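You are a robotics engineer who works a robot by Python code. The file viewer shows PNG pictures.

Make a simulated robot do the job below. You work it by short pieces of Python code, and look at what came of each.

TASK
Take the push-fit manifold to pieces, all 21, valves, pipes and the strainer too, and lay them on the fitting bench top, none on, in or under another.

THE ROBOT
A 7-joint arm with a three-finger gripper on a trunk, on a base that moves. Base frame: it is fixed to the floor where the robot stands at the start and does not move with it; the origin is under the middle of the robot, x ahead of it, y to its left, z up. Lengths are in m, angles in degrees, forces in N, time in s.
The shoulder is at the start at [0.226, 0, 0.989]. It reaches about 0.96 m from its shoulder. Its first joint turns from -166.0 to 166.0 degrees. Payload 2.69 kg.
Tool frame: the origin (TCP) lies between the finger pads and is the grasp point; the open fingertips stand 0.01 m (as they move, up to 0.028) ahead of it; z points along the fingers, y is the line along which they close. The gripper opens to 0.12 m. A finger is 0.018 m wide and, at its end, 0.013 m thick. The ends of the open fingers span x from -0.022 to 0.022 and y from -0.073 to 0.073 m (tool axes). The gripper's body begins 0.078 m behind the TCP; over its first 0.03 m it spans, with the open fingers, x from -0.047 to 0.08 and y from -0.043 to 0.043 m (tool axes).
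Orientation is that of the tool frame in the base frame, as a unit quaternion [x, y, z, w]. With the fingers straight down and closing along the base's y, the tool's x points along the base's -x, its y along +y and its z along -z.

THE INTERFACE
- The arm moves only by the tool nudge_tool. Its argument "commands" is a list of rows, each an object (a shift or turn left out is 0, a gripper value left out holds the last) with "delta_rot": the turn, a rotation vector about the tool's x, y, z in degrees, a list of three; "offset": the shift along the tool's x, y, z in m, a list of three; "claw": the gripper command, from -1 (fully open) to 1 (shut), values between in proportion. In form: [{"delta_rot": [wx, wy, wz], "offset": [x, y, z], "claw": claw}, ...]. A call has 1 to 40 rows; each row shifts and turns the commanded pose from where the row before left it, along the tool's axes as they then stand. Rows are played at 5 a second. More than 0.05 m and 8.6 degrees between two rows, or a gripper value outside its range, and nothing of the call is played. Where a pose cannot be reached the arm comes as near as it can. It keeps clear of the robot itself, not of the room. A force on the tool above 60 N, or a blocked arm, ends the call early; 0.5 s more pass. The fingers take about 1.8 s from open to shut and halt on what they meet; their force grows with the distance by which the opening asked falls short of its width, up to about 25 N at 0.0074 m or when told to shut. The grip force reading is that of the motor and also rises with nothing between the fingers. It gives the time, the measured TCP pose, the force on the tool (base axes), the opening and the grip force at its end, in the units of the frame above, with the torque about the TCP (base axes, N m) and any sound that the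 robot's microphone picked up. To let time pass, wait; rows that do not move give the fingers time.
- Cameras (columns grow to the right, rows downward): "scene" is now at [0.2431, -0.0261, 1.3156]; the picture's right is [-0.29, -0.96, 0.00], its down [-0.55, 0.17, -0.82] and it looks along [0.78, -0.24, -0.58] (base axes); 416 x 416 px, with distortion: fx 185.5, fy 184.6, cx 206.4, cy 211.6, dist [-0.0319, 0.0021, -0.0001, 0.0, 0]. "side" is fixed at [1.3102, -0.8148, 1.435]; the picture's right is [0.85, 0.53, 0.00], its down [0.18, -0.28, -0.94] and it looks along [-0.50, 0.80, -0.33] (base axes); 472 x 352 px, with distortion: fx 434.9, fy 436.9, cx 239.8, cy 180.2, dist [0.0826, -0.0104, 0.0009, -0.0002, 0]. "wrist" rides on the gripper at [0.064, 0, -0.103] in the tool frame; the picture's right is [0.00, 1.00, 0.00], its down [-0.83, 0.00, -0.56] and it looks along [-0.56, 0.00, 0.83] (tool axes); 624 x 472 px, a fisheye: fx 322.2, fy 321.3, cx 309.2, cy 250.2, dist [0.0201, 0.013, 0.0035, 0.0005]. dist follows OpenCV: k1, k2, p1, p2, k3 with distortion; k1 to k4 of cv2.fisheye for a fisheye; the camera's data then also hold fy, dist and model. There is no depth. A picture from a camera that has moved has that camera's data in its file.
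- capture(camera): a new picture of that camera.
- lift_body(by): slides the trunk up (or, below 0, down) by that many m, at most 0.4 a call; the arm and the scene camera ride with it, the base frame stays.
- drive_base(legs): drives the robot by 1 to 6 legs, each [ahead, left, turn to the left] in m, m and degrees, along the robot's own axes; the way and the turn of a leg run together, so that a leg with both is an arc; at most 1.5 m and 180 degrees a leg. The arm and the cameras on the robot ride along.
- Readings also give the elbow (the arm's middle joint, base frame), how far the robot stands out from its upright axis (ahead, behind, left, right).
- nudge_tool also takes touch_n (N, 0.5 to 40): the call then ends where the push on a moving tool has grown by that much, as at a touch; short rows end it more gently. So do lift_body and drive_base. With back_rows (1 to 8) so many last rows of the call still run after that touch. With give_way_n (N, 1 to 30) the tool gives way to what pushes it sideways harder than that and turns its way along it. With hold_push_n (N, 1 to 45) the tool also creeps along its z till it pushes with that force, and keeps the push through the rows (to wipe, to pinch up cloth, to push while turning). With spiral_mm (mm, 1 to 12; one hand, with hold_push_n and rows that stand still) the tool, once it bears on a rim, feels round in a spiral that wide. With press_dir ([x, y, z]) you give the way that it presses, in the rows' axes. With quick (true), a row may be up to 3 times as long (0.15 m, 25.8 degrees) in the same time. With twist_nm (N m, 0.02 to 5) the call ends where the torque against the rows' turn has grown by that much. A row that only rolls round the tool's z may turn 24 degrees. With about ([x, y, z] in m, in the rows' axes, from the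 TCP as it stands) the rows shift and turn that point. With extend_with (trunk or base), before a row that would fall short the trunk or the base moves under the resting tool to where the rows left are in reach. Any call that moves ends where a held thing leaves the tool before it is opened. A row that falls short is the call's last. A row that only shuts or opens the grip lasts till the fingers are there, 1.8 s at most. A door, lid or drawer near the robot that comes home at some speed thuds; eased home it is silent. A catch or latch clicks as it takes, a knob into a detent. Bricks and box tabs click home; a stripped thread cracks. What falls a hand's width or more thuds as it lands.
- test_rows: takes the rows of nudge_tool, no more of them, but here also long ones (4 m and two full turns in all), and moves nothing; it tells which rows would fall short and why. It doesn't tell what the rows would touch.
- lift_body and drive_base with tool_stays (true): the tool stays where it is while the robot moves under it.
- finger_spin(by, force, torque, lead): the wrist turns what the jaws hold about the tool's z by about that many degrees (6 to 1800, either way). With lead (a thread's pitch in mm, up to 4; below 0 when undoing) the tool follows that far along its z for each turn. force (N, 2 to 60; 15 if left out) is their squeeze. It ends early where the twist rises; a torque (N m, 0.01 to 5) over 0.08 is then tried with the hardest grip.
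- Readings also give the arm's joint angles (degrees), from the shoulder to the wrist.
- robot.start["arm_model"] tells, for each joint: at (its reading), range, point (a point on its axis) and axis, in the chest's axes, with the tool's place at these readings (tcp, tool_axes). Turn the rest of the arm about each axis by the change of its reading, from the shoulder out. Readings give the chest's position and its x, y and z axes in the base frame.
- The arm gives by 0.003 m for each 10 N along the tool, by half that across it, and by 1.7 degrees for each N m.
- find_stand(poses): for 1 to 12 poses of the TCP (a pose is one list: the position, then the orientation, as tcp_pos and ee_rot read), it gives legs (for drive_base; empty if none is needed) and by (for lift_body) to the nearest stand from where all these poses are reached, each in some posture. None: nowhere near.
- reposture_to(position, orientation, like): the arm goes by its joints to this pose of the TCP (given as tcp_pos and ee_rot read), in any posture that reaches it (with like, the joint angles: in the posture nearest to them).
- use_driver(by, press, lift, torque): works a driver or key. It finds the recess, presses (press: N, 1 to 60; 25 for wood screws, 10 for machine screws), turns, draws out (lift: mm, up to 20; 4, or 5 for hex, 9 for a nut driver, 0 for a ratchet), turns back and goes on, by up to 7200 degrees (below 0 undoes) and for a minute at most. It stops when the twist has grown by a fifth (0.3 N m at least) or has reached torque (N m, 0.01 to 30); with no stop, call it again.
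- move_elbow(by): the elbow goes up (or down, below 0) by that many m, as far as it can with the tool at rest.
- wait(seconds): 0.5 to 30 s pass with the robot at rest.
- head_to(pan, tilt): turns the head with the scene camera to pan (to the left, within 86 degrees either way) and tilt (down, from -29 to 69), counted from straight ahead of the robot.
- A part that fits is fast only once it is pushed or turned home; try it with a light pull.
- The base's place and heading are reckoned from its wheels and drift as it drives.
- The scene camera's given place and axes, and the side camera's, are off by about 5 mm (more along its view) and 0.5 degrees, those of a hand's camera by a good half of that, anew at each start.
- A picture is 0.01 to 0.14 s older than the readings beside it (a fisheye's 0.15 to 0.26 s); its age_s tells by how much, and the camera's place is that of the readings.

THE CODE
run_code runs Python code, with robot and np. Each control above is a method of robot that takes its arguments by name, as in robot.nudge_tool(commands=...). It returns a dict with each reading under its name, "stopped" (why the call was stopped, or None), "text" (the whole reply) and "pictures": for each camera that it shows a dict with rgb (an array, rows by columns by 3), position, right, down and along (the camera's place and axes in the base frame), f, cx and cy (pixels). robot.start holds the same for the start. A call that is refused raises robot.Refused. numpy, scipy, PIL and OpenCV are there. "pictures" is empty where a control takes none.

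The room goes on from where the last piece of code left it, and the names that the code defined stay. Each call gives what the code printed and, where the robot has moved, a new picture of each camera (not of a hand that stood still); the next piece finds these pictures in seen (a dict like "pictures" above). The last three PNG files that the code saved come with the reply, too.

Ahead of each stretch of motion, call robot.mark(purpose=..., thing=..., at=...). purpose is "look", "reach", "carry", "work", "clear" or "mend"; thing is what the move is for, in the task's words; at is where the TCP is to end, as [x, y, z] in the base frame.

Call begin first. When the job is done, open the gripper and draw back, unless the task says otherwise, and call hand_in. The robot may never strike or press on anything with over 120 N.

Request:
begin()

```text
The code runs in /workdir/runs/start0.
time_s: 0.0
tcp_pos: [0.5206, -0.314, 1.0005]
ee_rot: [-0.001, 1.0, 0.001, 0.0]
contact_force: [-0.3, 0.5, 0.0]
torque: [-0.02, 0.01, -0.01]
finger_gap: 0.1201
grip_force: 0.1
joint angles: [103.1, 108.1, -66.0, 104.6, 114.6, -107.2, 9.2]
elbow: [0.1802, -0.3377, 1.1136]
trunk travel left (down, up): [-0.566, 0.047]
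robot x, y, heading: [0.0009, -0.0026, -0.1]
stands out: [0.568, 0.306, 0.306, 0.406]
chest position: [0.1268, -0.0001, 0.9898]
chest axes: [[1.0, 0.0, 0.0], [0.0, 1.0, 0.0], [0.0, 0.0, 1.0]]
head pan, tilt: [-16.7, 35.1]
at 0 s; pictures: scene, wrist, side
```

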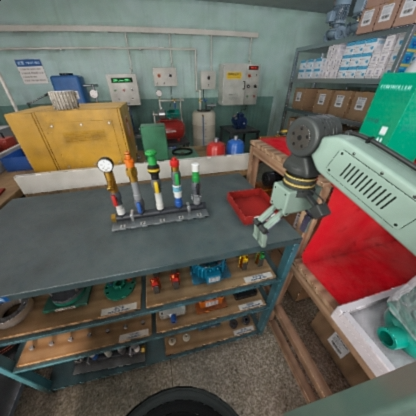

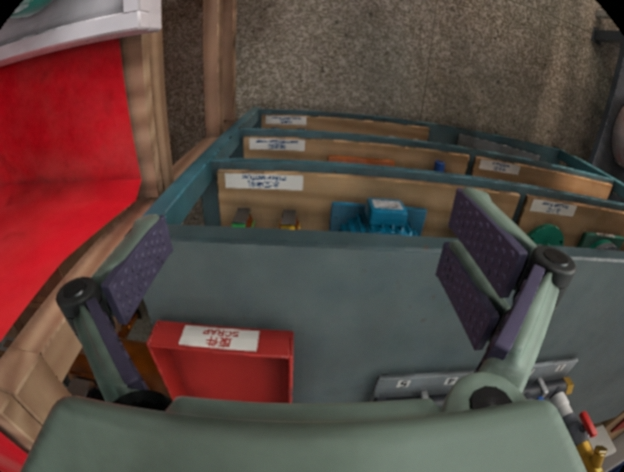

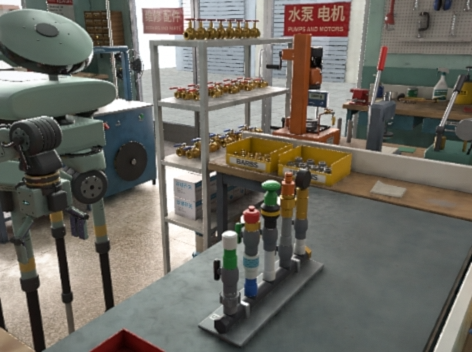

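```python
import cv2, numpy as np
from PIL import Image
S=robot.start
print(S.keys())
print(S['text'])
print(S['arm_model'])
for k,v in S['pictures'].items():
    print(k,{a:(b if a!='rgb' else b.shape) for a,b in v.items()})
def crop(pic,box,scale,name):
    im=Image.fromarray(pic['rgb'] if isinstance(pic,dict) else pic).crop(box)
    im=im.resize((int(im.width*scale),int(im.height*scale)),Image.BICUBIC); im.save(name); return im
crop(S['pictures']['scene'],(85,135,225,245),8,'a.png')
crop(S['pictures']['side'],(185,160,335,352),6,'b.png')
```

```text
dict_keys(['stopped', 'text', 'time_s', 'tcp_pos', 'ee_rot', 'contact_force', 'torque', 'finger_gap', 'grip_force', 'joint angles', 'elbow', 'trunk travel left (down, up)', 'robot x, y, heading', 'stands out', 'chest position', 'chest axes', 'head pan, tilt', 'pictures', 'arm_model'])
time_s: 0.0
tcp_pos: [0.5206, -0.314, 1.0005]
ee_rot: [-0.001, 1.0, 0.001, 0.0]
contact_force: [-0.3, 0.5, 0.0]
torque: [-0.02, 0.01, -0.01]
finger_gap: 0.1201
grip_force: 0.1
joint angles: [103.1, 108.1, -66.0, 104.6, 114.6, -107.2, 9.2]
elbow: [0.1802, -0.3377, 1.1136]
trunk travel left (down, up): [-0.566, 0.047]
robot x, y, heading: [0.0009, -0.0026, -0.1]
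stands out: [0.568, 0.306, 0.306, 0.406]
chest position: [0.1268, -0.0001, 0.9898]
chest axes: [[1.0, 0.0, 0.0], [0.0, 1.0, 0.0], [0.0, 0.0, 1.0]]
head pan, tilt: [-16.7, 35.1]
{'at': [103.08, 108.11, -65.95, 104.62, 114.65, -107.21, 9.25], 'range': [[-164.0, 164.0], [-66.0, 124.0], [-147.0, 147.0], [2.0, 147.0], [-164.0, 164.0], [-115.0, 115.0], [-172.0, 172.0]], 'point': [[0.1, 0.0, 0.1], [0.1, 0.0, 0.0], [0.0768, -0.1, 0.0336], [0.055, -0.3362, 0.1255], [0.1644, -0.351, 0.1737], [0.3952, -0.3135, 0.2463], [0.3952, -0.3135, 0.1763]], 'axis': [[0.0, 0.0, -1.0], [-0.9741, 0.2263, 0.0], [-0.2151, -0.9258, 0.3108], [-0.3327, 0.3686, 0.868], [0.9427, 0.153, 0.2964], [0.1602, -0.9871, 0.0002], [0.0007, -0.0001, -1.0]], 'slides': [False, False, False, False, False, False, False], 'tcp': [0.3953, -0.3135, 0.0109], 'tool_axes': [[-1.0, 0.0005, -0.0007], [0.0005, 1.0, -0.0001], [0.0007, -0.0001, -1.0]]}
scene {'position': array([ 0.2431, -0.0261,  1.3156]), 'right': array([-0.2881, -0.9576,  0.    ]), 'down': array([-0.5507,  0.1657, -0.8181]), 'along': array([ 0.7834, -0.2357, -0.5751]), 'f': 185.5, 'cx': 206.4, 'cy': 211.6, 'fy': 184.6, 'dist': array([-0.0319,  0.0021, -0.0001,  0.    ,  0.    ]), 'model': 'radial', 'age_s': 0.041, 'rgb': (416, 416, 3)}
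wrist {'position': array([ 0.4572, -0.3152,  1.105 ]), 'right': array([-4.7e-03,  1.0e+00, -4.0e-04]), 'down': array([0.8303, 0.004 , 0.5575]), 'along': array([ 0.5575,  0.0023, -0.8303]), 'f': 322.2, 'cx': 309.2, 'cy': 250.2, 'fy': 321.3, 'dist': array([0.0201, 0.013 , 0.0035, 0.0005]), 'model': 'fisheye', 'age_s': 0.209, 'rgb': (472, 624, 3)}
side {'position': array([ 1.3102, -0.8148,  1.435 ]), 'right': array([0.8453, 0.5343, 0.    ]), 'down': array([ 0.1752, -0.2771, -0.9447]), 'along': array([-0.5048,  0.7986, -0.3278]), 'f': 434.9, 'cx': 239.8, 'cy': 180.2, 'fy': 436.9, 'dist': array([ 0.0826, -0.0104,  0.0009, -0.0002,  0.    ]), 'model': 'radial', 'age_s': 0.016, 'rgb': (352, 472, 3)}
at 0 s; pictures: a.png, b.png
```

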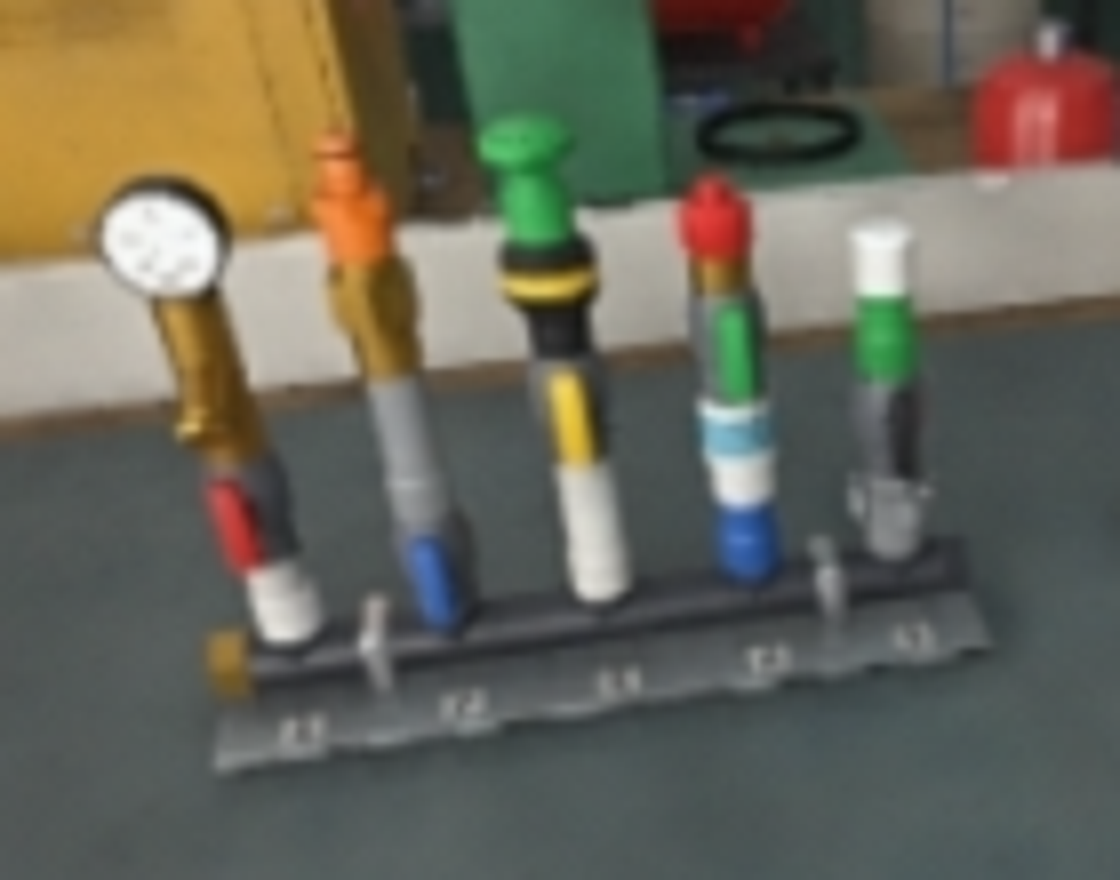

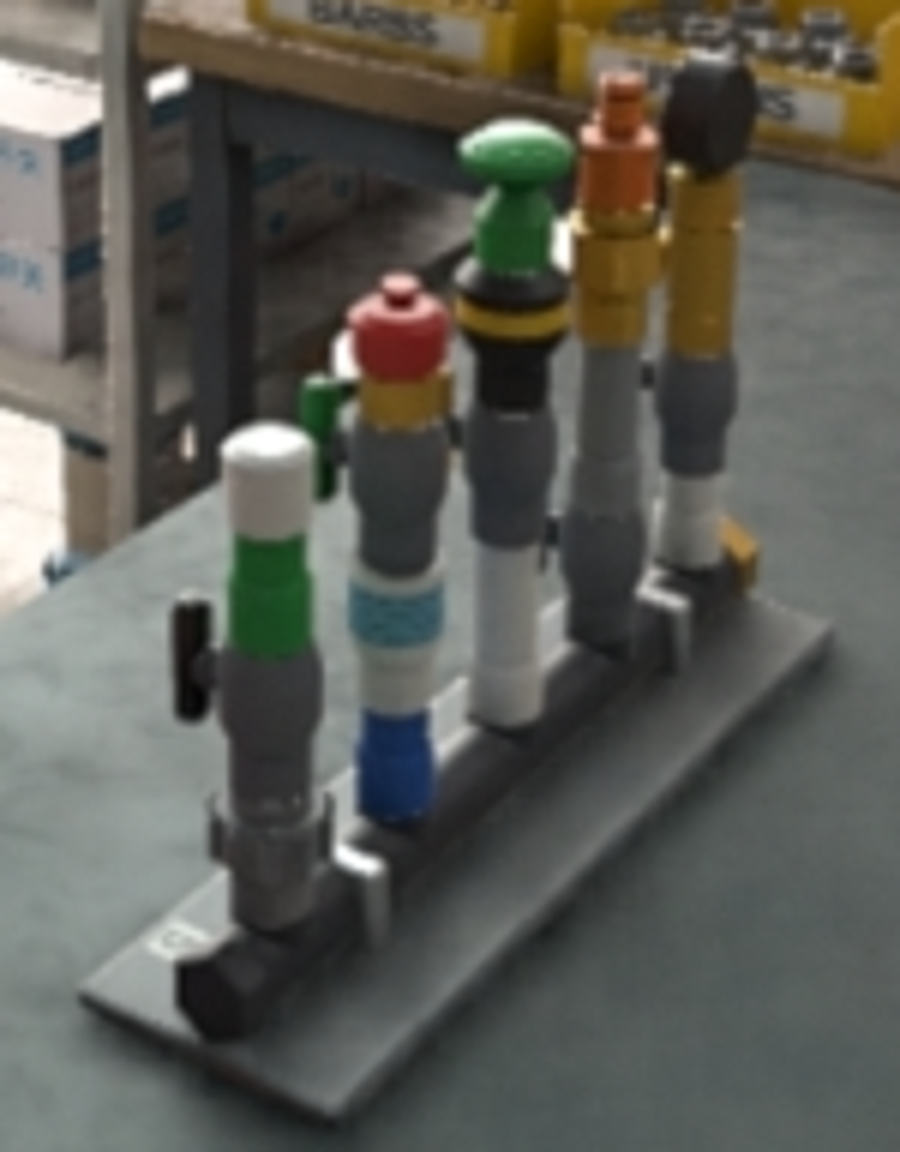

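```python
from scipy.spatial.transform import Rotation as Rot
def Kof(p): return np.array([[p['f'],0,p['cx']],[0,p['fy'],p['cy']],[0,0,1.]])
def Rof(p): return np.array([p['right'],p['down'],p['along']])
def ray(p,uv):
    pt=np.array(uv,float).reshape(-1,1,2)
    if p['model']=='fisheye': n=cv2.fisheye.undistortPoints(pt,Kof(p),np.array(p['dist'],float))
    else: n=cv2.undistortPointsIter(pt,Kof(p),np.array(p['dist'],float),None,None,(3,100,1e-9))
    n=n.reshape(-1,2); d=np.c_[n,np.ones(len(n))]@Rof(p); d/=np.linalg.norm(d,axis=1)[:,None]
    return d[0] if np.ndim(uv)==1 else d
def proj(p,X):
    Xc=(np.atleast_2d(X)-p['position'])@Rof(p).T
    if p['model']=='fisheye':
        r=np.hypot(Xc[:,0],Xc[:,1]); th=np.arctan2(r,Xc[:,2]); k=p['dist']
        td=th*(1+k[0]*th**2+k[1]*th**4+k[2]*th**6+k[3]*th**8)
        uv=np.c_[p['f']*td*Xc[:,0]/np.maximum(r,1e-9)+p['cx'],p['fy']*td*Xc[:,1]/np.maximum(r,1e-9)+p['cy']]
    else:
        uv=cv2.projectPoints(Xc.reshape(-1,1,3),np.zeros(3),np.zeros(3),Kof(p),np.array(p['dist'],float))[0].reshape(-1,2)
    return uv[0] if np.ndim(X)==1 else uv
def tri(obs):
    A=np.zeros((3,3));b=np.zeros(3)
    for p,uv in obs:
        d=ray(p,uv);M=np.eye(3)-np.outer(d,d);A+=M;b+=M@p['position']
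    X=np.linalg.solve(A,b)
    return X,[np.round(proj(p,X)-np.array(uv),1) for p,uv in obs]
def onz(p,uv,z):
    d=ray(p,uv);return p['position']+d*(z-p['position'][2])/d[2]
def onx(p,uv,x):
    d=ray(p,uv);return p['position']+d*(x-p['position'][0])/d[0]
np.set_printoptions(precision=4,suppress=True)
sc0=S['pictures']['scene'];sd0=S['pictures']['side'];wr0=S['pictures']['wrist']
a=lambda u,v:(85+u/8-.5,135+v/8-.5)
b=lambda u,v:(185+u/6-.5,160+v/6-.5)
for n,pa,pb in [('white top',(882,232),(266,440)),('red top',(714,180),(400,282)),('green top',(526,135),(516,145)),('orange top',(335,140),(622,78)),('gauge',(163,238),(708,112)),('plate corner near right',(990,645),(82,995)),('white/green',(885,295),(270,528)),('E bottom',(287,628),(692,558)),('C bottom',(603,585),(505,715)),('B bottom',(750,570),(395,810)),('A bottom',(892,545),(272,915))]:
    print(n,*tri([(sc0,a(*pa)),(sd0,b(*pb))]))
crop(sc0,(0,100,416,416),3,'a.png');crop(sd0,(0,0,472,352),2.6,'b.png');crop(wr0,(312,300,624,472),4,'c.png')
```

```text
white top [ 0.8864 -0.1783  1.066 ] [array([0.9, 0.9]), array([ 1.6, -1.8])]
red top [ 0.8913 -0.1039  1.096 ] [array([0.8, 1. ]), array([ 1.2, -1.8])]
green top [ 0.8931 -0.027   1.1225] [array([0.8, 1. ]), array([ 0.9, -1.7])]
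orange top [0.8971 0.049  1.127 ] [array([0.7, 0.9]), array([ 0.6, -1.4])]
gauge [0.9002 0.1247 1.0924] [array([0.8, 1. ]), array([ 0.6, -1.4])]
plate corner near right [ 0.8348 -0.2163  0.8583] [array([0.9, 0.5]), array([ 1.9, -1.2])]
white/green [ 0.8879 -0.1788  1.0347] [array([0.9, 0.7]), array([ 1.5, -1.6])]
E bottom [0.9039 0.1253 0.8904] [array([1. , 0.9]), array([ 1.1, -1.6])]
C bottom [ 0.8968 -0.0285  0.8909] [array([1. , 0.8]), array([ 1.5, -1.7])]
B bottom [ 0.8924 -0.1034  0.889 ] [array([1. , 0.7]), array([ 1.8, -1.7])]
A bottom [ 0.8908 -0.1802  0.8912] [array([1.2, 0.8]), array([ 2.4, -2. ])]
at 0 s; pictures: a.png, b.png, c.png
```

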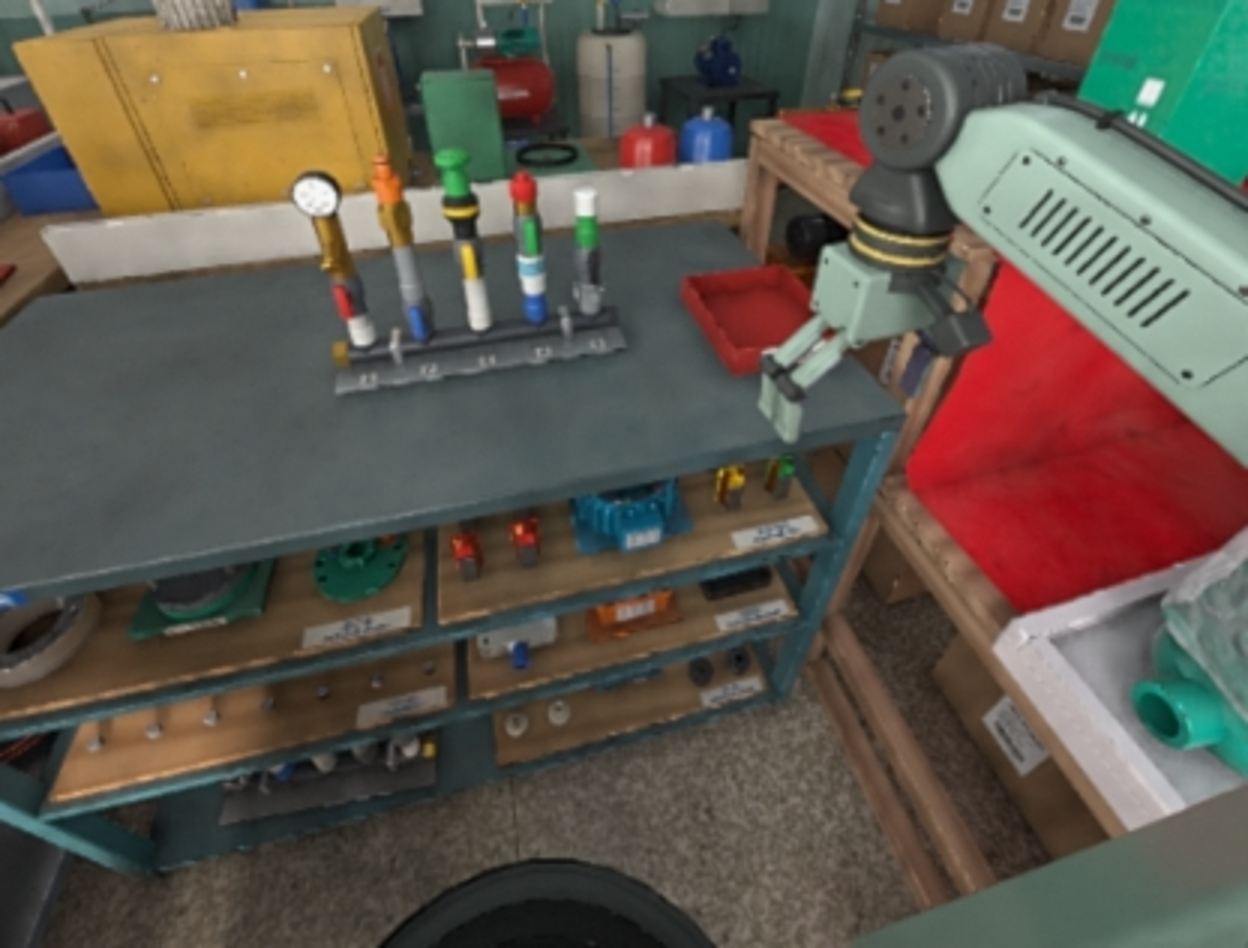

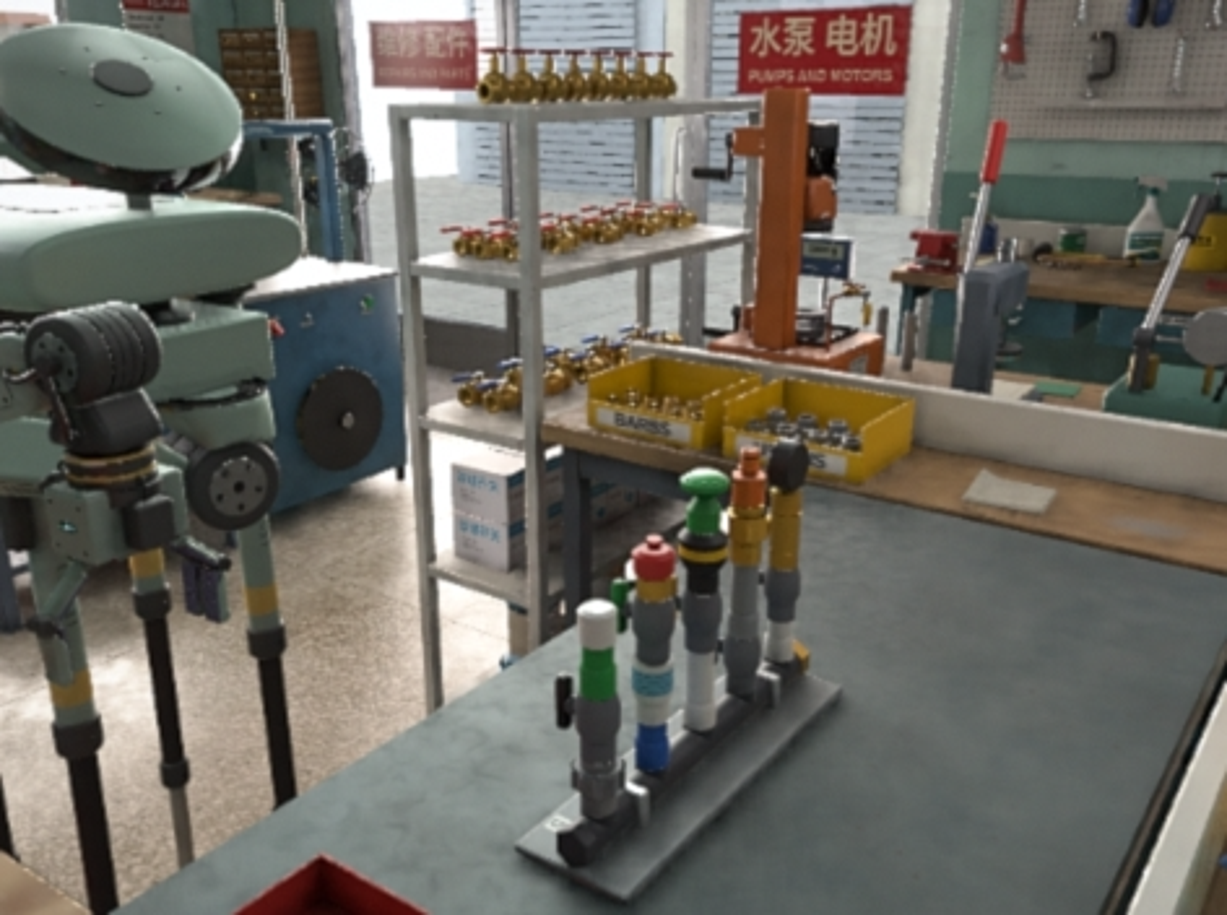

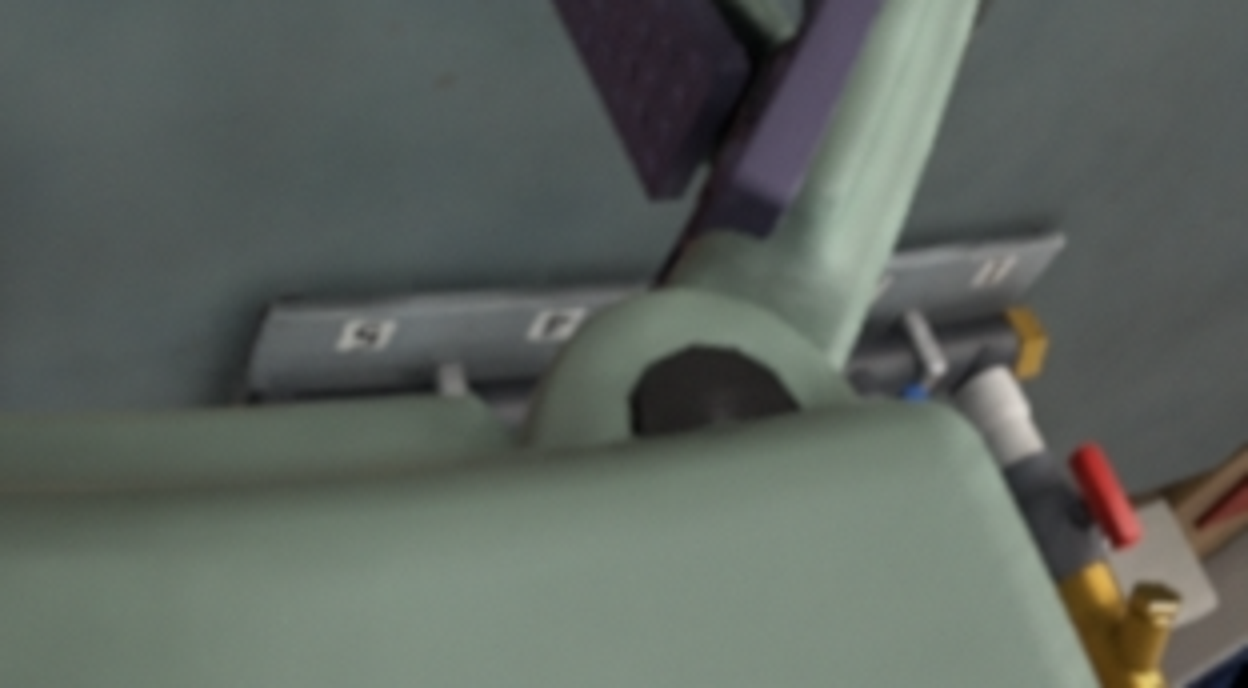

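```python
a3=lambda u,v:(u/3-.5,100+v/3-.5)
b3=lambda u,v:(u/2.6-.5,v/2.6-.5)
for n,uv in [('front right',(903,415)),('front mid',(440,508)),('front left',(0,587)),('back right',(720,222)),('back left',(35,298)),('tray nl',(735,375)),('tray fl',(685,300)),('plate nl',(335,393)),('plate nr',(626,347))]:
    print(n,onz(sc0,a3(*uv),0.85))
for n,uv in [('front',(120,910)),('front',(575,628)),('left',(800,485)),('left',(1227,573)),('back',(1105,910)),('back',(1227,640)),('plate',(517,850)),('plate',(625,900)),('plate',(842,692))]:
    print(n,onz(sd0,b3(*uv),0.85))
AM=S['arm_model']
P=np.array(AM['point']);AX=np.array(AM['axis']);AX/=np.linalg.norm(AX,axis=1)[:,None];Q0=np.array(AM['at']);RNG=np.array(AM['range'])
def fk(q,full=False):
    R=np.eye(3);t=np.zeros(3);pts=[]
    for i in range(7):
        pts.append(R@P[i]+t)
        Ri=Rot.from_rotvec(AX[i]*np.radians(q[i]-Q0[i])).as_matrix()
        t=R@(P[i]-Ri@P[i])+t;R=R@Ri
    p=R@np.array(AM['tcp'])+t;Rt=R@np.array(AM['tool_axes']).T
    return (p,Rt,np.array(pts)) if full else (p,Rt)
print(fk(np.zeros(7),True))
from scipy.optimize import least_squares
def ik(p,R,q0,chest,w=0.0003):
    def f(q):
        pp,RR=fk(q)
        return np.r_[pp+chest-p,0.2*Rot.from_matrix(RR@R.T).as_rotvec(),w*np.radians(q-q0)]
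    r=least_squares(f,np.clip(q0,RNG[:,0]+2.1,RNG[:,1]-2.1),bounds=(RNG[:,0]+2,RNG[:,1]-2))
    return r.x,np.linalg.norm(r.fun[:6])
def Rtool(t=0,yaw=0):
    # fingers down, tilted by t so they point forward; yaw about vertical
    R0=np.array([[-1,0,0],[0,1,0],[0,0,-1.]]).T
    return Rot.from_euler('z',yaw,degrees=True).as_matrix()@Rot.from_euler('y',-t,degrees=True).as_matrix()@R0
print(Rtool(30))
for dx in (0.12,0.18,0.24):
  for t in (0,15,30):
    ch=np.array([0.127+dx,0,1.03])
    out=[]
    for p in [(0.897,0.05,1.17),(0.897,0.125,1.13),(0.89,-0.18,1.1),(0.9,0.125,0.92),(0.68,0,0.89),(0.68,0.3,0.89),(0.78,0.3,0.89),(0.68,-0.25,0.89)]:
        q,e=ik(np.array(p),Rtool(t),Q0,ch);out.append(round(e,3))
    print(dx,t,out)
```

```text
front right [ 0.6176 -0.4982  0.85  ]
front mid [0.6388 0.0462 0.85  ]
front left [0.6582 0.4389 0.85  ]
back right [ 1.2134 -0.5323  0.85  ]
back left [1.268  0.6922 0.85  ]
tray nl [ 0.7479 -0.3361  0.85  ]
tray fl [ 0.9451 -0.3451  0.85  ]
plate nl [0.8612 0.1697 0.85  ]
plate nr [ 0.8498 -0.2165  0.85  ]
front [ 0.6207 -0.4197  0.85  ]
front [0.6506 0.1239 0.85  ]
left [0.6713 0.6934 0.85  ]
left [1.2408 0.6814 0.85  ]
back [ 1.2346 -0.0326  0.85  ]
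back [1.261  0.4864 0.85  ]
plate [ 0.8294 -0.2154  0.85  ]
plate [ 0.9331 -0.2179  0.85  ]
plate [0.9563 0.1539 0.85  ]
(array([ 0.0998,  0.0002, -0.9553]), array([[-1.    , -0.0002, -0.    ],
       [-0.0002,  1.    ,  0.0001],
       [ 0.    ,  0.0001, -1.    ]]), array([[ 0.1   ,  0.    ,  0.1   ],
       [ 0.1   ,  0.    ,  0.    ],
       [ 0.1   ,  0.    , -0.108 ],
       [ 0.1353,  0.0001, -0.3599],
       [ 0.0999,  0.0001, -0.4751],
       [ 0.0999,  0.0002, -0.7199],
       [ 0.0999,  0.0002, -0.7899]]))
[[-0.866  0.     0.5  ]
 [ 0.     1.     0.   ]
 [-0.5    0.    -0.866]]
0.12 0 [np.float64(0.012), np.float64(0.0), np.float64(0.0), np.float64(0.0), np.float64(0.0), np.float64(0.0), np.float64(0.0), np.float64(0.0)]
0.12 15 [np.float64(0.0), np.float64(0.0), np.float64(0.0), np.float64(0.0), np.float64(0.0), np.float64(0.0), np.float64(0.0), np.float64(0.0)]
0.12 30 [np.float64(0.0), np.float64(0.0), np.float64(0.0), np.float64(0.0), np.float64(0.039), np.float64(0.0), np.float64(0.0), np.float64(0.0)]
0.18 0 [np.float64(0.009), np.float64(0.0), np.float64(0.0), np.float64(0.0), np.float64(0.0), np.float64(0.0), np.float64(0.0), np.float64(0.0)]
0.18 15 [np.float64(0.0), np.float64(0.0), np.float64(0.0), np.float64(0.0), np.float64(0.036), np.float64(0.0), np.float64(0.0), np.float64(0.0)]
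0.18 30 [np.float64(0.0), np.float64(0.0), np.float64(0.0), np.float64(0.0), np.float64(0.075), np.float64(0.0), np.float64(0.0), np.float64(0.0)]
0.24 0 [np.float64(0.006), np.float64(0.0), np.float64(0.0), np.float64(0.0), np.float64(0.035), np.float64(0.0), np.float64(0.0), np.float64(0.0)]
0.24 15 [np.float64(0.0), np.float64(0.0), np.float64(0.0), np.float64(0.0), np.float64(0.073), np.float64(0.0), np.float64(0.0), np.float64(0.0)]
0.24 30 [np.float64(0.0), np.float64(0.0), np.float64(0.0), np.float64(0.0), np.float64(0.111), np.float64(0.0), np.float64(0.0), np.float64(0.006)]
at 0 s; pictures: none, as the robot has not moved
```

```python
def pose(p,R): return [float(x) for x in p]+[float(x) for x in Rot.from_matrix(R).as_quat()]
pts=[(0.897,0.05,1.14),(0.897,0.125,1.13),(0.893,-0.028,1.14),(0.89,-0.18,1.1),(0.9,0.125,0.92),(0.89,-0.18,0.92),(0.70,0,0.89),(0.70,0.3,0.89),(0.78,0.3,0.89),(0.69,-0.25,0.89)]
r=robot.find_stand(poses=[pose(p,Rtool(0)) for p in pts]);print(r['text'])
for dx in (0.12,0.15,0.18):
    ch=np.array([0.127+dx,0,1.035])
    print('dx',dx)
    for p in pts:
        q,e=ik(np.array(p),Rtool(0),Q0,ch);print(p,np.round(q),round(e,4))
```

```text
legs: [[0.225, 0.0, 0.0]]
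by: 0.0
dx 0.12
(0.897, 0.05, 1.14) [  32.  121.  -79.   64.  115. -112.   39.] 0.0
(0.897, 0.125, 1.13) [  23.  120.  -81.   62.  114. -111.   46.] 0.0
(0.893, -0.028, 1.14) [  41.  121.  -78.   65.  115. -112.   32.] 0.0
(0.89, -0.18, 1.1) [  55.  116.  -78.   65.  109. -111.   16.] 0.0
(0.9, 0.125, 0.92) [ 31. 103. -86.  85. 102. -95.  55.] 0.0
(0.89, -0.18, 0.92) [ 61. 101. -84.  83. 100. -97.  24.] 0.0
(0.7, 0, 0.89) [ 68. 106. -81. 131. 108. -86.  63.] 0.0
(0.7, 0.3, 0.89) [ 16. 106. -88. 110. 106. -87.  94.] 0.0
(0.78, 0.3, 0.89) [ 14. 102. -88.  96. 102. -91.  82.] 0.0
(0.69, -0.25, 0.89) [ 96.  98. -81. 117. 102. -94.  23.] 0.0
dx 0.15
(0.897, 0.05, 1.14) [  38.  122.  -76.   72.  118. -111.   44.] 0.0
(0.897, 0.125, 1.13) [  28.  122.  -79.   71.  118. -109.   50.] 0.0
(0.893, -0.028, 1.14) [  47.  122.  -75.   74.  118. -111.   36.] 0.0
(0.89, -0.18, 1.1) [  61.  116.  -76.   73.  112. -110.   20.] 0.0
(0.9, 0.125, 0.92) [ 34. 104. -86.  92. 104. -94.  59.] 0.0
(0.89, -0.18, 0.92) [ 66. 101. -83.  91. 101. -96.  26.] 0.0
(0.7, 0, 0.89) [ 71. 108. -80. 136. 110. -84.  65.] 0.0
(0.7, 0.3, 0.89) [ 16. 108. -88. 114. 107. -85.  98.] 0.0
(0.78, 0.3, 0.89) [ 15. 104. -88. 101. 104. -89.  86.] 0.0
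(0.69, -0.25, 0.89) [101.  98. -80. 122. 102. -94.  23.] 0.0
dx 0.18
(0.897, 0.05, 1.14) [  42.  122.  -73.   79.  120. -110.   48.] 0.0
(0.897, 0.125, 1.13) [  32.  122.  -75.   78.  120. -109.   55.] 0.0
(0.893, -0.028, 1.14) [  52.  122.  -72.   81.  121. -110.   40.] 0.0
(0.89, -0.18, 1.1) [  66.  117.  -74.   80.  115. -108.   22.] 0.0
(0.9, 0.125, 0.92) [ 37. 105. -85.  99. 106. -92.  63.] 0.0
(0.89, -0.18, 0.92) [ 70. 102. -83.  97. 102. -96.  28.] 0.0
(0.7, 0, 0.89) [ 75. 110. -78. 141. 112. -82.  67.] 0.0
(0.7, 0.3, 0.89) [ 16. 107. -86. 118. 107. -85. 103.] 0.0
(0.78, 0.3, 0.89) [ 16. 105. -88. 107. 105. -88.  91.] 0.0
(0.69, -0.25, 0.89) [106.  98. -79. 126. 103. -95.  22.] 0.0
at 0 s; pictures: scene, wrist, side
```

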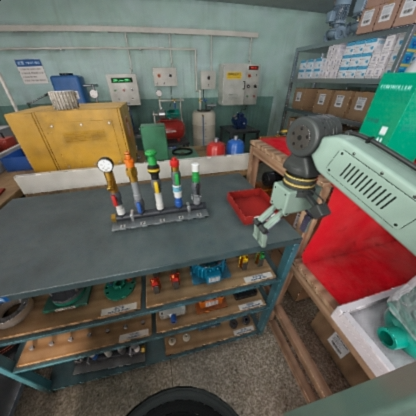

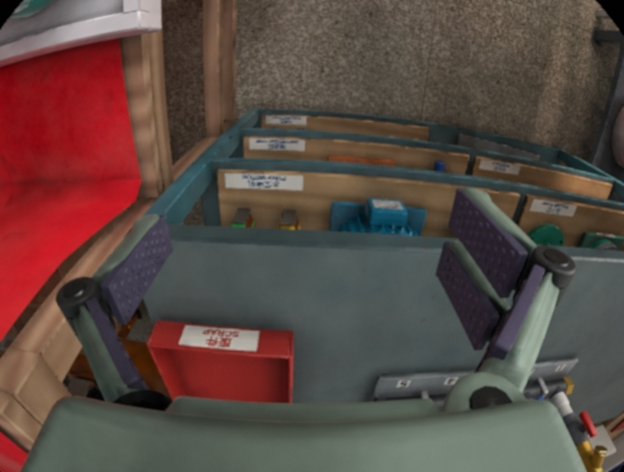

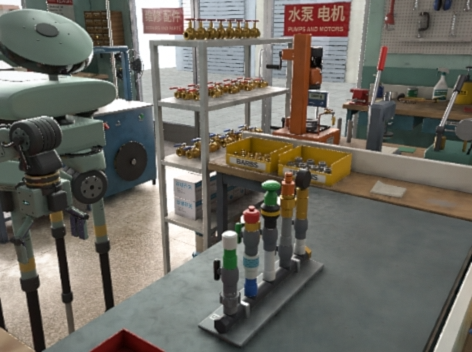

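```python
robot.mark(purpose="reach",thing="push-fit manifold",at=[0.66,-0.314,1.045])
r=robot.lift_body(by=0.045)
r=robot.drive_base(legs=[[0.14,0,0]])
r=robot.head_to(pan=0,tilt=38);print(r['text'])
last=r
sc1=robot.capture(camera='scene')['pictures']['scene']
wr1=robot.capture(camera='wrist')['pictures']['wrist']
crop(sc1,(130,130,280,270),7,'a.png')
```

```text
time_s: 4.0
tcp_pos: [0.6607, -0.3132, 1.0447]
ee_rot: [-0.001, 1.0, 0.001, 0.0]
contact_force: [0.1, 0.1, 0.4]
torque: [0.03, 0.02, 0.0]
finger_gap: 0.1201
grip_force: 0.0
joint angles: [103.0, 107.9, -65.9, 104.6, 114.5, -107.3, 9.3]
elbow: [0.3198, -0.3367, 1.1589]
trunk travel left (down, up): [-0.611, 0.002]
robot x, y, heading: [0.1386, -0.0016, 0.1]
stands out: [0.568, 0.306, 0.306, 0.407]
chest position: [0.2643, 0.0004, 1.0347]
chest axes: [[1.0, 0.0012, 0.0], [-0.0012, 1.0, 0.0], [0.0, 0.0, 1.0]]
head pan, tilt: [0.0, 38.0]
at 4 s; pictures: scene, wrist, side, a.png
```

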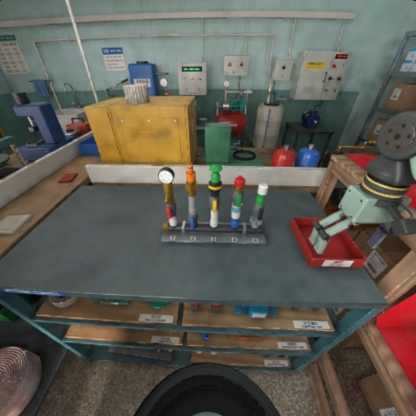

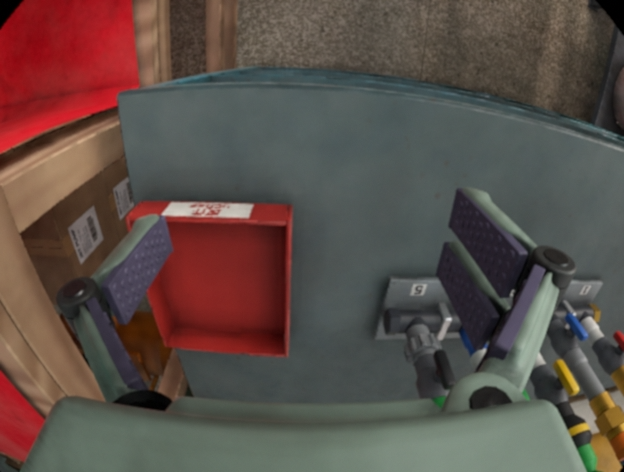

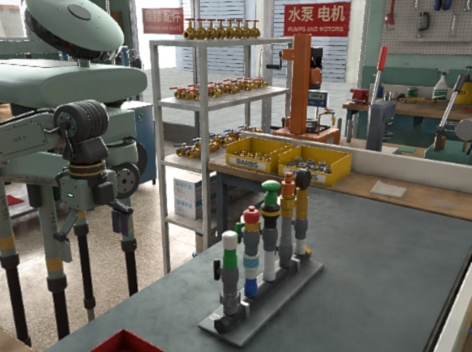

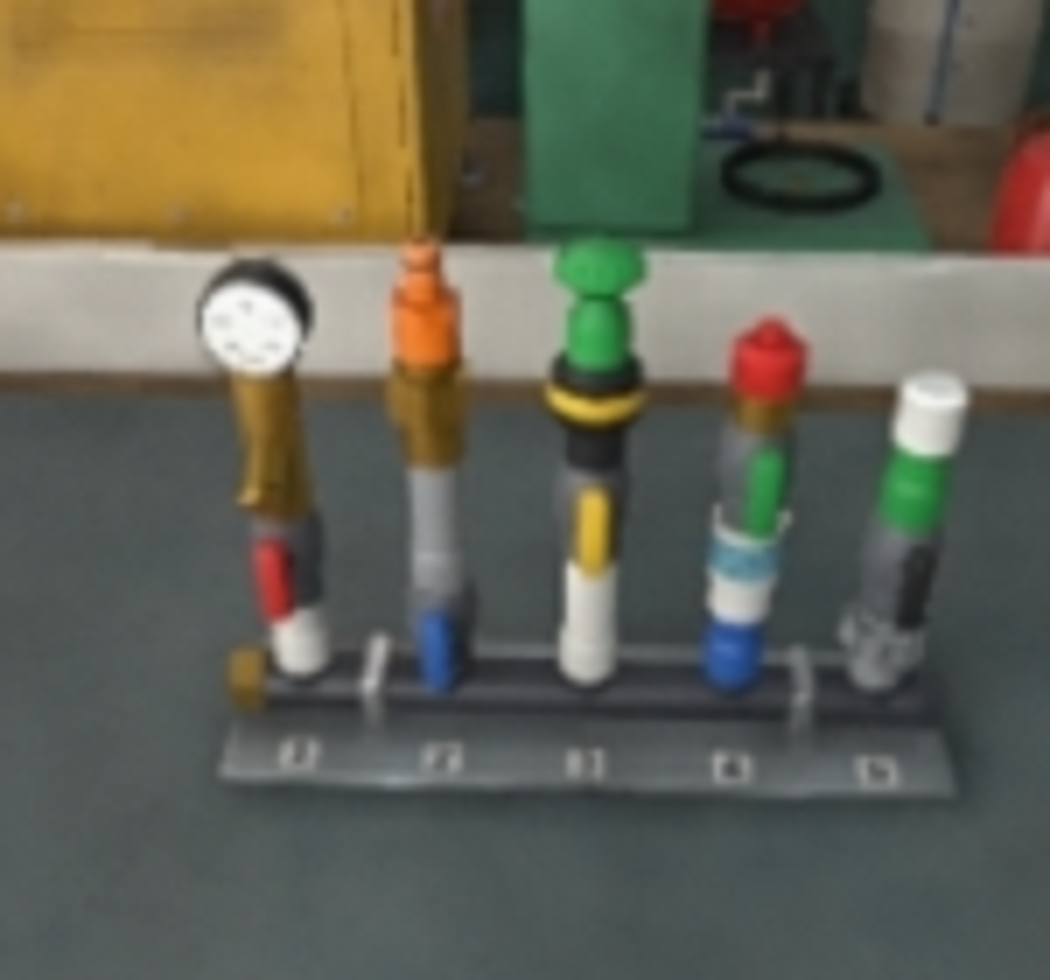

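```python
from scipy.spatial.transform import Slerp
st={'p':np.array(last['tcp_pos']),'R':Rot.from_quat(last['ee_rot']).as_matrix(),'claw':-1.0}
def claw_of(gap): return float(np.clip(1-2*gap/0.12,-1,1))
def sync(r):
    st['p']=np.array(r['tcp_pos']);st['R']=Rot.from_quat(r['ee_rot']).as_matrix()
def rows_from(poses,claws=None):
    p,R=st['p'],st['R'];rows=[]
    for i,(pp,RR) in enumerate(poses):
        row={'offset':[float(x) for x in R.T@(pp-p)],'delta_rot':[float(x) for x in np.degrees(Rot.from_matrix(R.T@RR).as_rotvec())]}
        if claws is not None and claws[i] is not None: row['claw']=float(claws[i])
        rows.append(row);p,R=pp,RR
    return rows
def path(wps,Rend=None,step=0.04,blend=0.03,first=0.4,lastf=0.3):
    """rounded polyline through wps, eased at both ends; returns poses and arc fractions"""
    W=[st['p']]+[np.array(w,float) for w in wps]
    pts=[W[0]]
    for i in range(1,len(W)-1):
        a_,b_,c_=W[i-1],W[i],W[i+1]
        la,lc=np.linalg.norm(a_-b_),np.linalg.norm(c_-b_)
        if la<1e-6 or lc<1e-6: continue
        A=b_+(a_-b_)/la*min(blend,la*(0.95 if i==1 else 0.5));C=b_+(c_-b_)/lc*min(blend,lc*(0.95 if i==len(W)-2 else 0.5))
        for s in np.linspace(0,1,12): pts.append((1-s)**2*A+2*s*(1-s)*b_+s*s*C)
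    pts.append(W[-1]);pts=np.array(pts)
    L=np.r_[0,np.cumsum(np.linalg.norm(np.diff(pts,axis=0),axis=1))]
    Rend=st['R'] if Rend is None else Rend
    ang=np.degrees(Rot.from_matrix(st['R'].T@Rend).magnitude())
    for n in range(1,41):
        w=np.ones(n)
        if n>=3: w[0]=first;w[-1]=lastf
        if n>=5: w[1]=(1+first)/2+.05;w[-2]=(1+lastf)/2
        w/=w.sum()
        if w.max()*L[-1]<=step and w.max()*ang<=8: break
    fr=np.cumsum(w);sl=Slerp([0,1.000001],Rot.from_matrix([st['R'],Rend]))
    poses=[(np.array([np.interp(f*L[-1],L,pts[:,k]) for k in range(3)]),sl(f).as_matrix()) for f in fr]
    return poses,fr
def show(r):
    print('t',r['time_s'],'tcp',r['tcp_pos'],'rot',r['ee_rot'],'F',r['contact_force'],'T',r['torque'],'gap',r['finger_gap'],'grip',r['grip_force'],'stop',r['stopped'])
    known=('time_s','tcp_pos','ee_rot','contact_force','torque','finger_gap','grip_force','joint angles','elbow','trunk travel','robot x','stands out','chest','head pan')
    for l in r['text'].split('\n'):
        if l.strip() and not l.startswith(known): print('   >',l)
def play(poses,claws=None,quiet=False,**kw):
    global last
    rows=rows_from(poses,claws)
    r=robot.nudge_tool(commands=rows,**kw);last=r
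    if r['stopped']: sync(r)
    else: st['p'],st['R']=poses[-1]
    if not quiet or r['stopped']: show(r)
    return r
def move(wps,Rend=None,gap=None,step=0.04,blend=0.03,test=False,**kw):
    poses,fr=path(wps,Rend,step,blend)
    claws=None if gap is None else [claw_of(gap)]*len(poses)
    if test:
        r=robot.test_rows(commands=rows_from(poses,claws));print(len(poses),r['text']);return r
    return play(poses,claws,**kw)
def cap(c='wrist'): return robot.capture(camera=c)['pictures'][c]
move([(0.79,-0.125,1.125)],Rtool(10,-2.5),test=True)
robot.mark(purpose="reach",thing="manifold top parts",at=[0.79,-0.125,1.125])
r=move([(0.79,-0.125,1.125)],Rtool(10,-2.5))
print(r['text']);print(r['pictures'].keys())
w2=cap()
crop(w2,(160,100,470,410),3.5,'a.png')
```

```text
8 every row is in reach
t 6.0 tcp [0.7887, -0.126, 1.1254] rot [0.024, 0.996, -0.002, 0.086] F [-0.2, 0.0, 0.6] T [0.02, 0.0, 0.02] gap 0.1201 grip 0.1 stop None
   > joints allow a turn about the tool's z of: [0.0, -210.0]
time_s: 6.0
tcp_pos: [0.7887, -0.126, 1.1254]
ee_rot: [0.024, 0.996, -0.002, 0.086]
contact_force: [-0.2, 0.0, 0.6]
torque: [0.02, 0.0, 0.02]
finger_gap: 0.1201
grip_force: 0.1
joint angles: [75.9, 115.5, -59.9, 100.0, 116.2, -104.1, 38.3]
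elbow: [0.4708, -0.2992, 1.2059]
joints allow a turn about the tool's z of: [0.0, -210.0]
trunk travel left (down, up): [-0.611, 0.002]
robot x, y, heading: [0.1386, -0.0016, 0.1]
stands out: [0.683, 0.306, 0.306, 0.374]
chest position: [0.2643, 0.0004, 1.0346]
chest axes: [[1.0, 0.0012, 0.0], [-0.0012, 1.0, 0.0], [0.0, 0.0, 1.0]]
head pan, tilt: [0.0, 38.0]
dict_keys([])
at 6 s; pictures: scene, wrist, side, a.png
```

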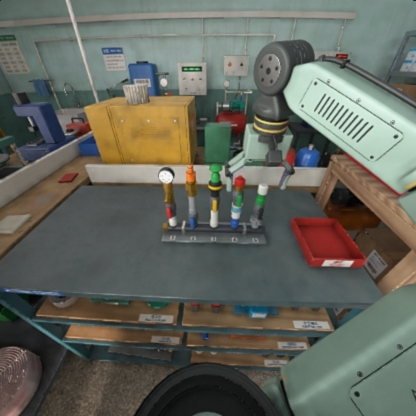

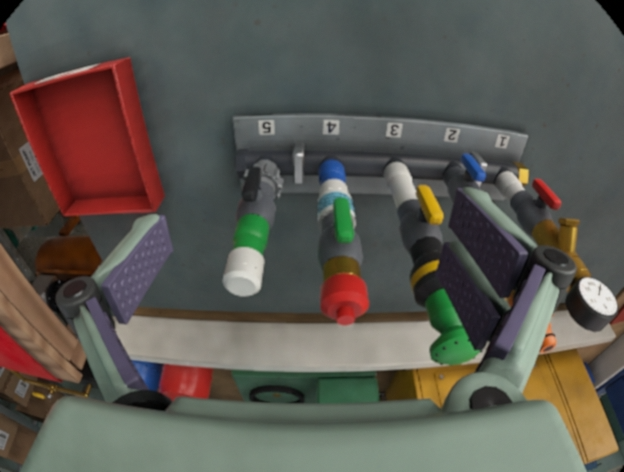

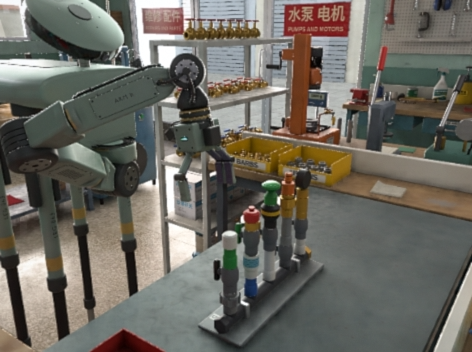

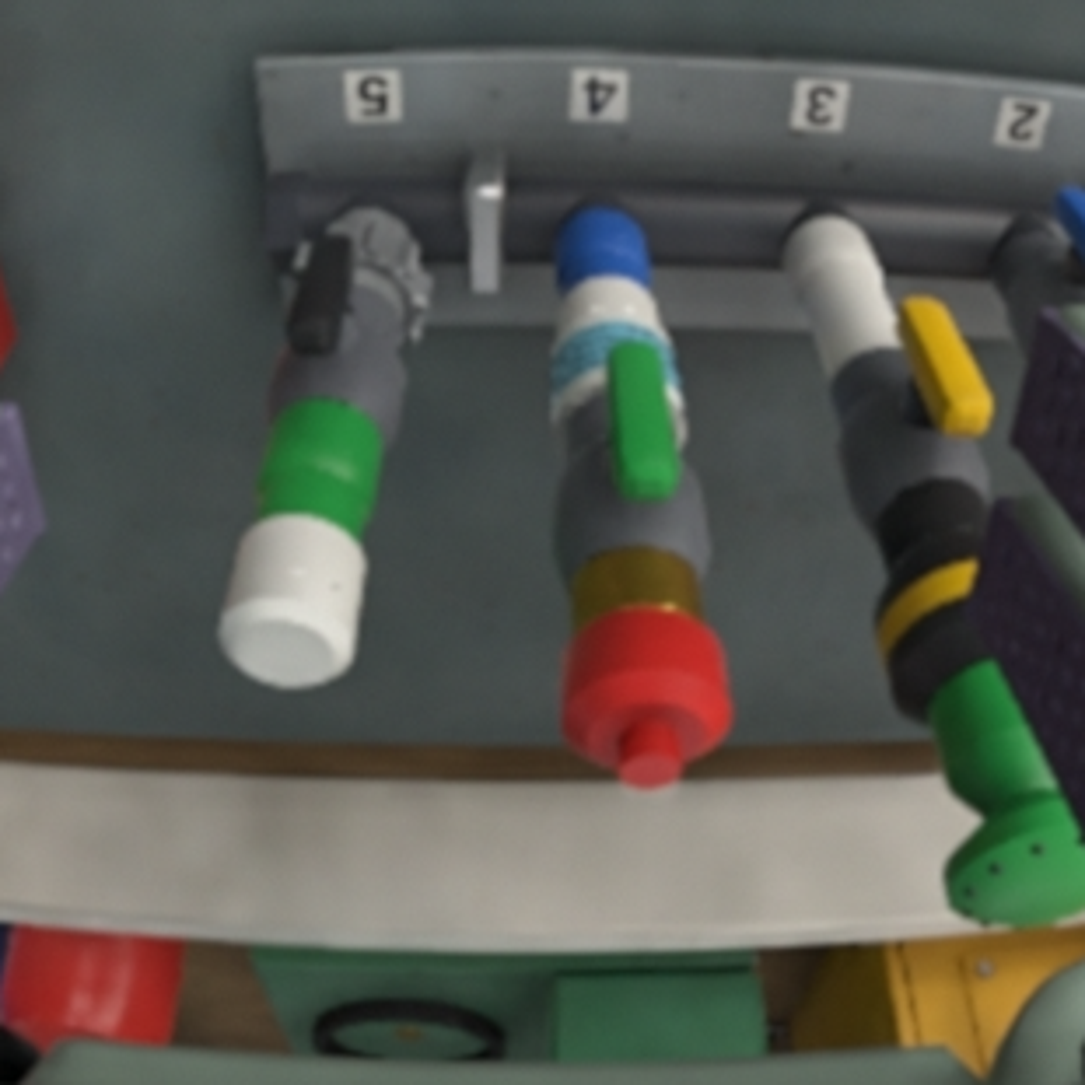

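```python
robot.mark(purpose="reach",thing="orange hose connector on stack 2",at=[0.815,0.06,1.135])
r=move([(0.815,0.06,1.135)],Rtool(10,-2.5))
w3=cap()
crop(w3,(160,100,470,410),3.5,'a.png')
```

```text
t 7.8 tcp [0.8139, 0.0615, 1.1348] rot [0.024, 0.996, -0.002, 0.086] F [0.6, -0.5, 0.1] T [-0.02, 0.02, 0.0] gap 0.1201 grip 0.1 stop None
   > joints allow a turn about the tool's z of: [110.0, -230.0]
at 8 s; pictures: scene, wrist, side, a.png
```

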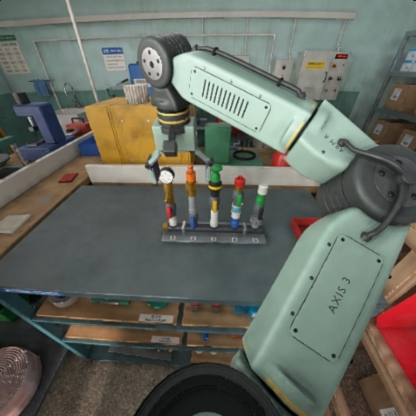

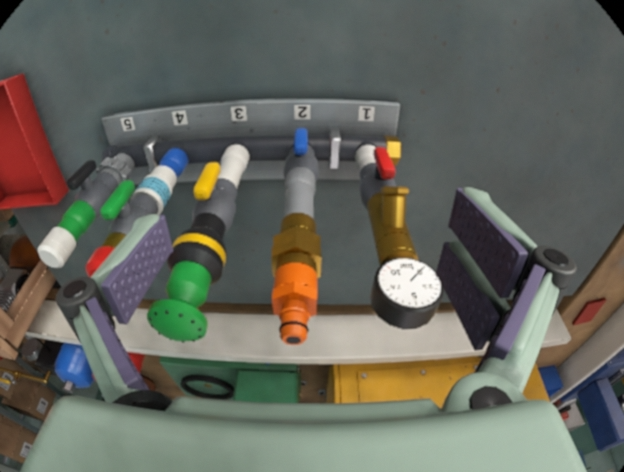

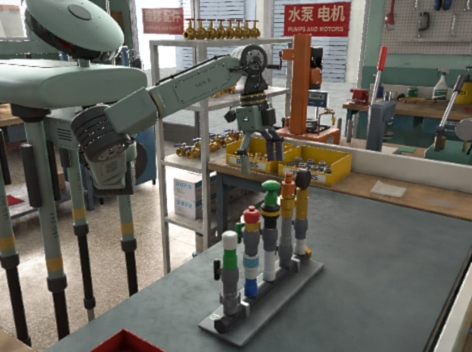

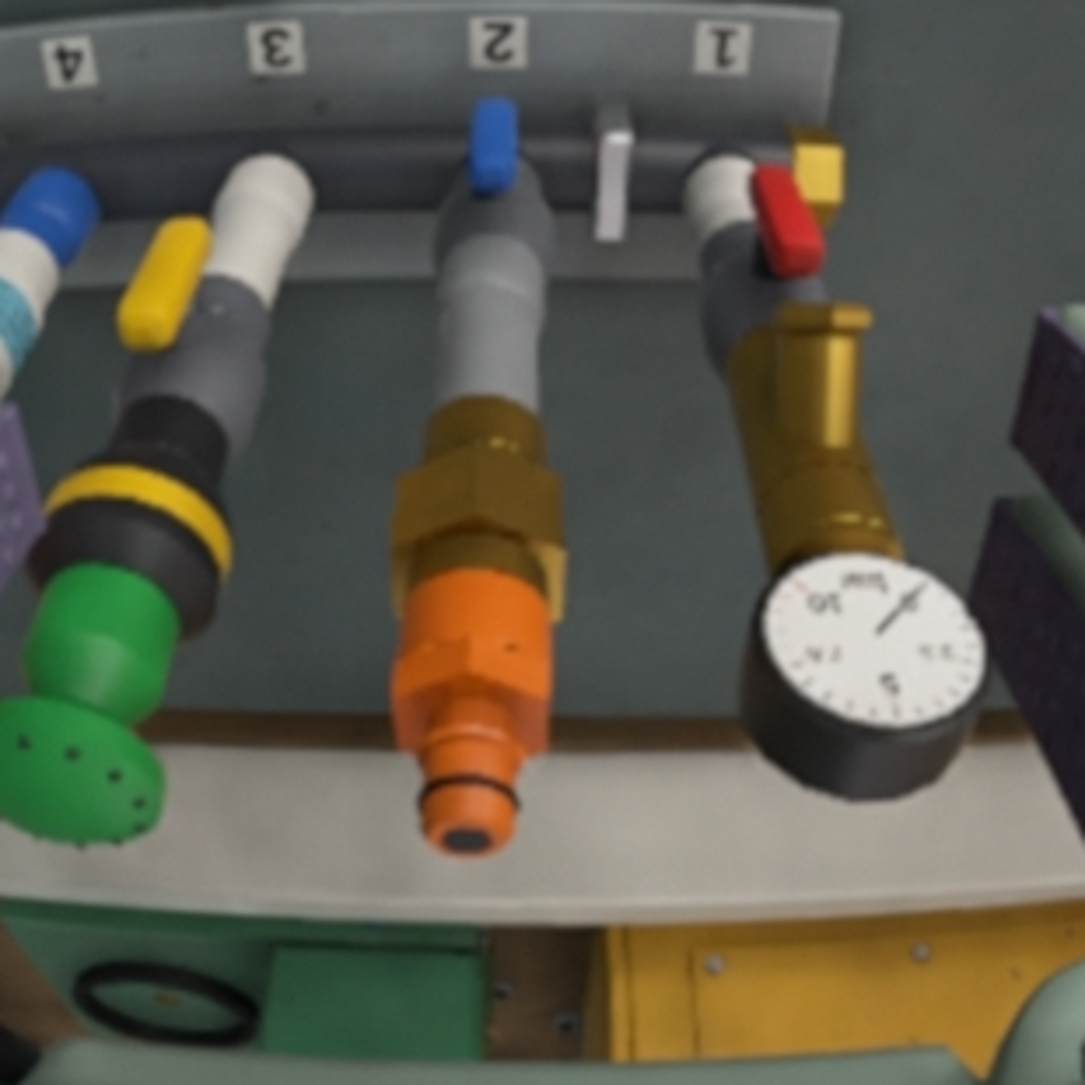

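```python
z35=lambda u,v:(160+u/3.5-.5,100+v/3.5-.5)
for n,pa,pb in [('L4',(599,95),(69,62)),('L3',(821,105),(276,48)),('L2',(1022,123),(498,42))]:
    print(n,*tri([(w2,z35(*pa)),(w3,z35(*pb))]))
crop(w2,(380,110,624,380),4,'a.png');crop(w3,(20,90,260,350),4,'b.png')
for p in (w2,w3): print(p['position'],p['right'],p['down'],p['along'])
```

```text
L4 [ 0.8535 -0.1015  0.8565] [array([ 0.1, -0.4]), array([0. , 0.4])]
L3 [ 0.857  -0.0253  0.8579] [array([ 0. , -0.3]), array([0. , 0.3])]
L2 [0.8605 0.0501 0.8585] [array([ 0.1, -0.5]), array([-0. ,  0.6])]
[ 0.7092 -0.1215  1.218 ] [0.043  0.9991 0.0026] [ 0.7224 -0.0329  0.6907] [ 0.6902 -0.0278 -0.7232]
[0.7328 0.0648 1.2271] [ 0.0416  0.9991 -0.0018] [ 0.7222 -0.0289  0.691 ] [ 0.6904 -0.03   -0.7228]
at 8 s; pictures: a.png, b.png
```

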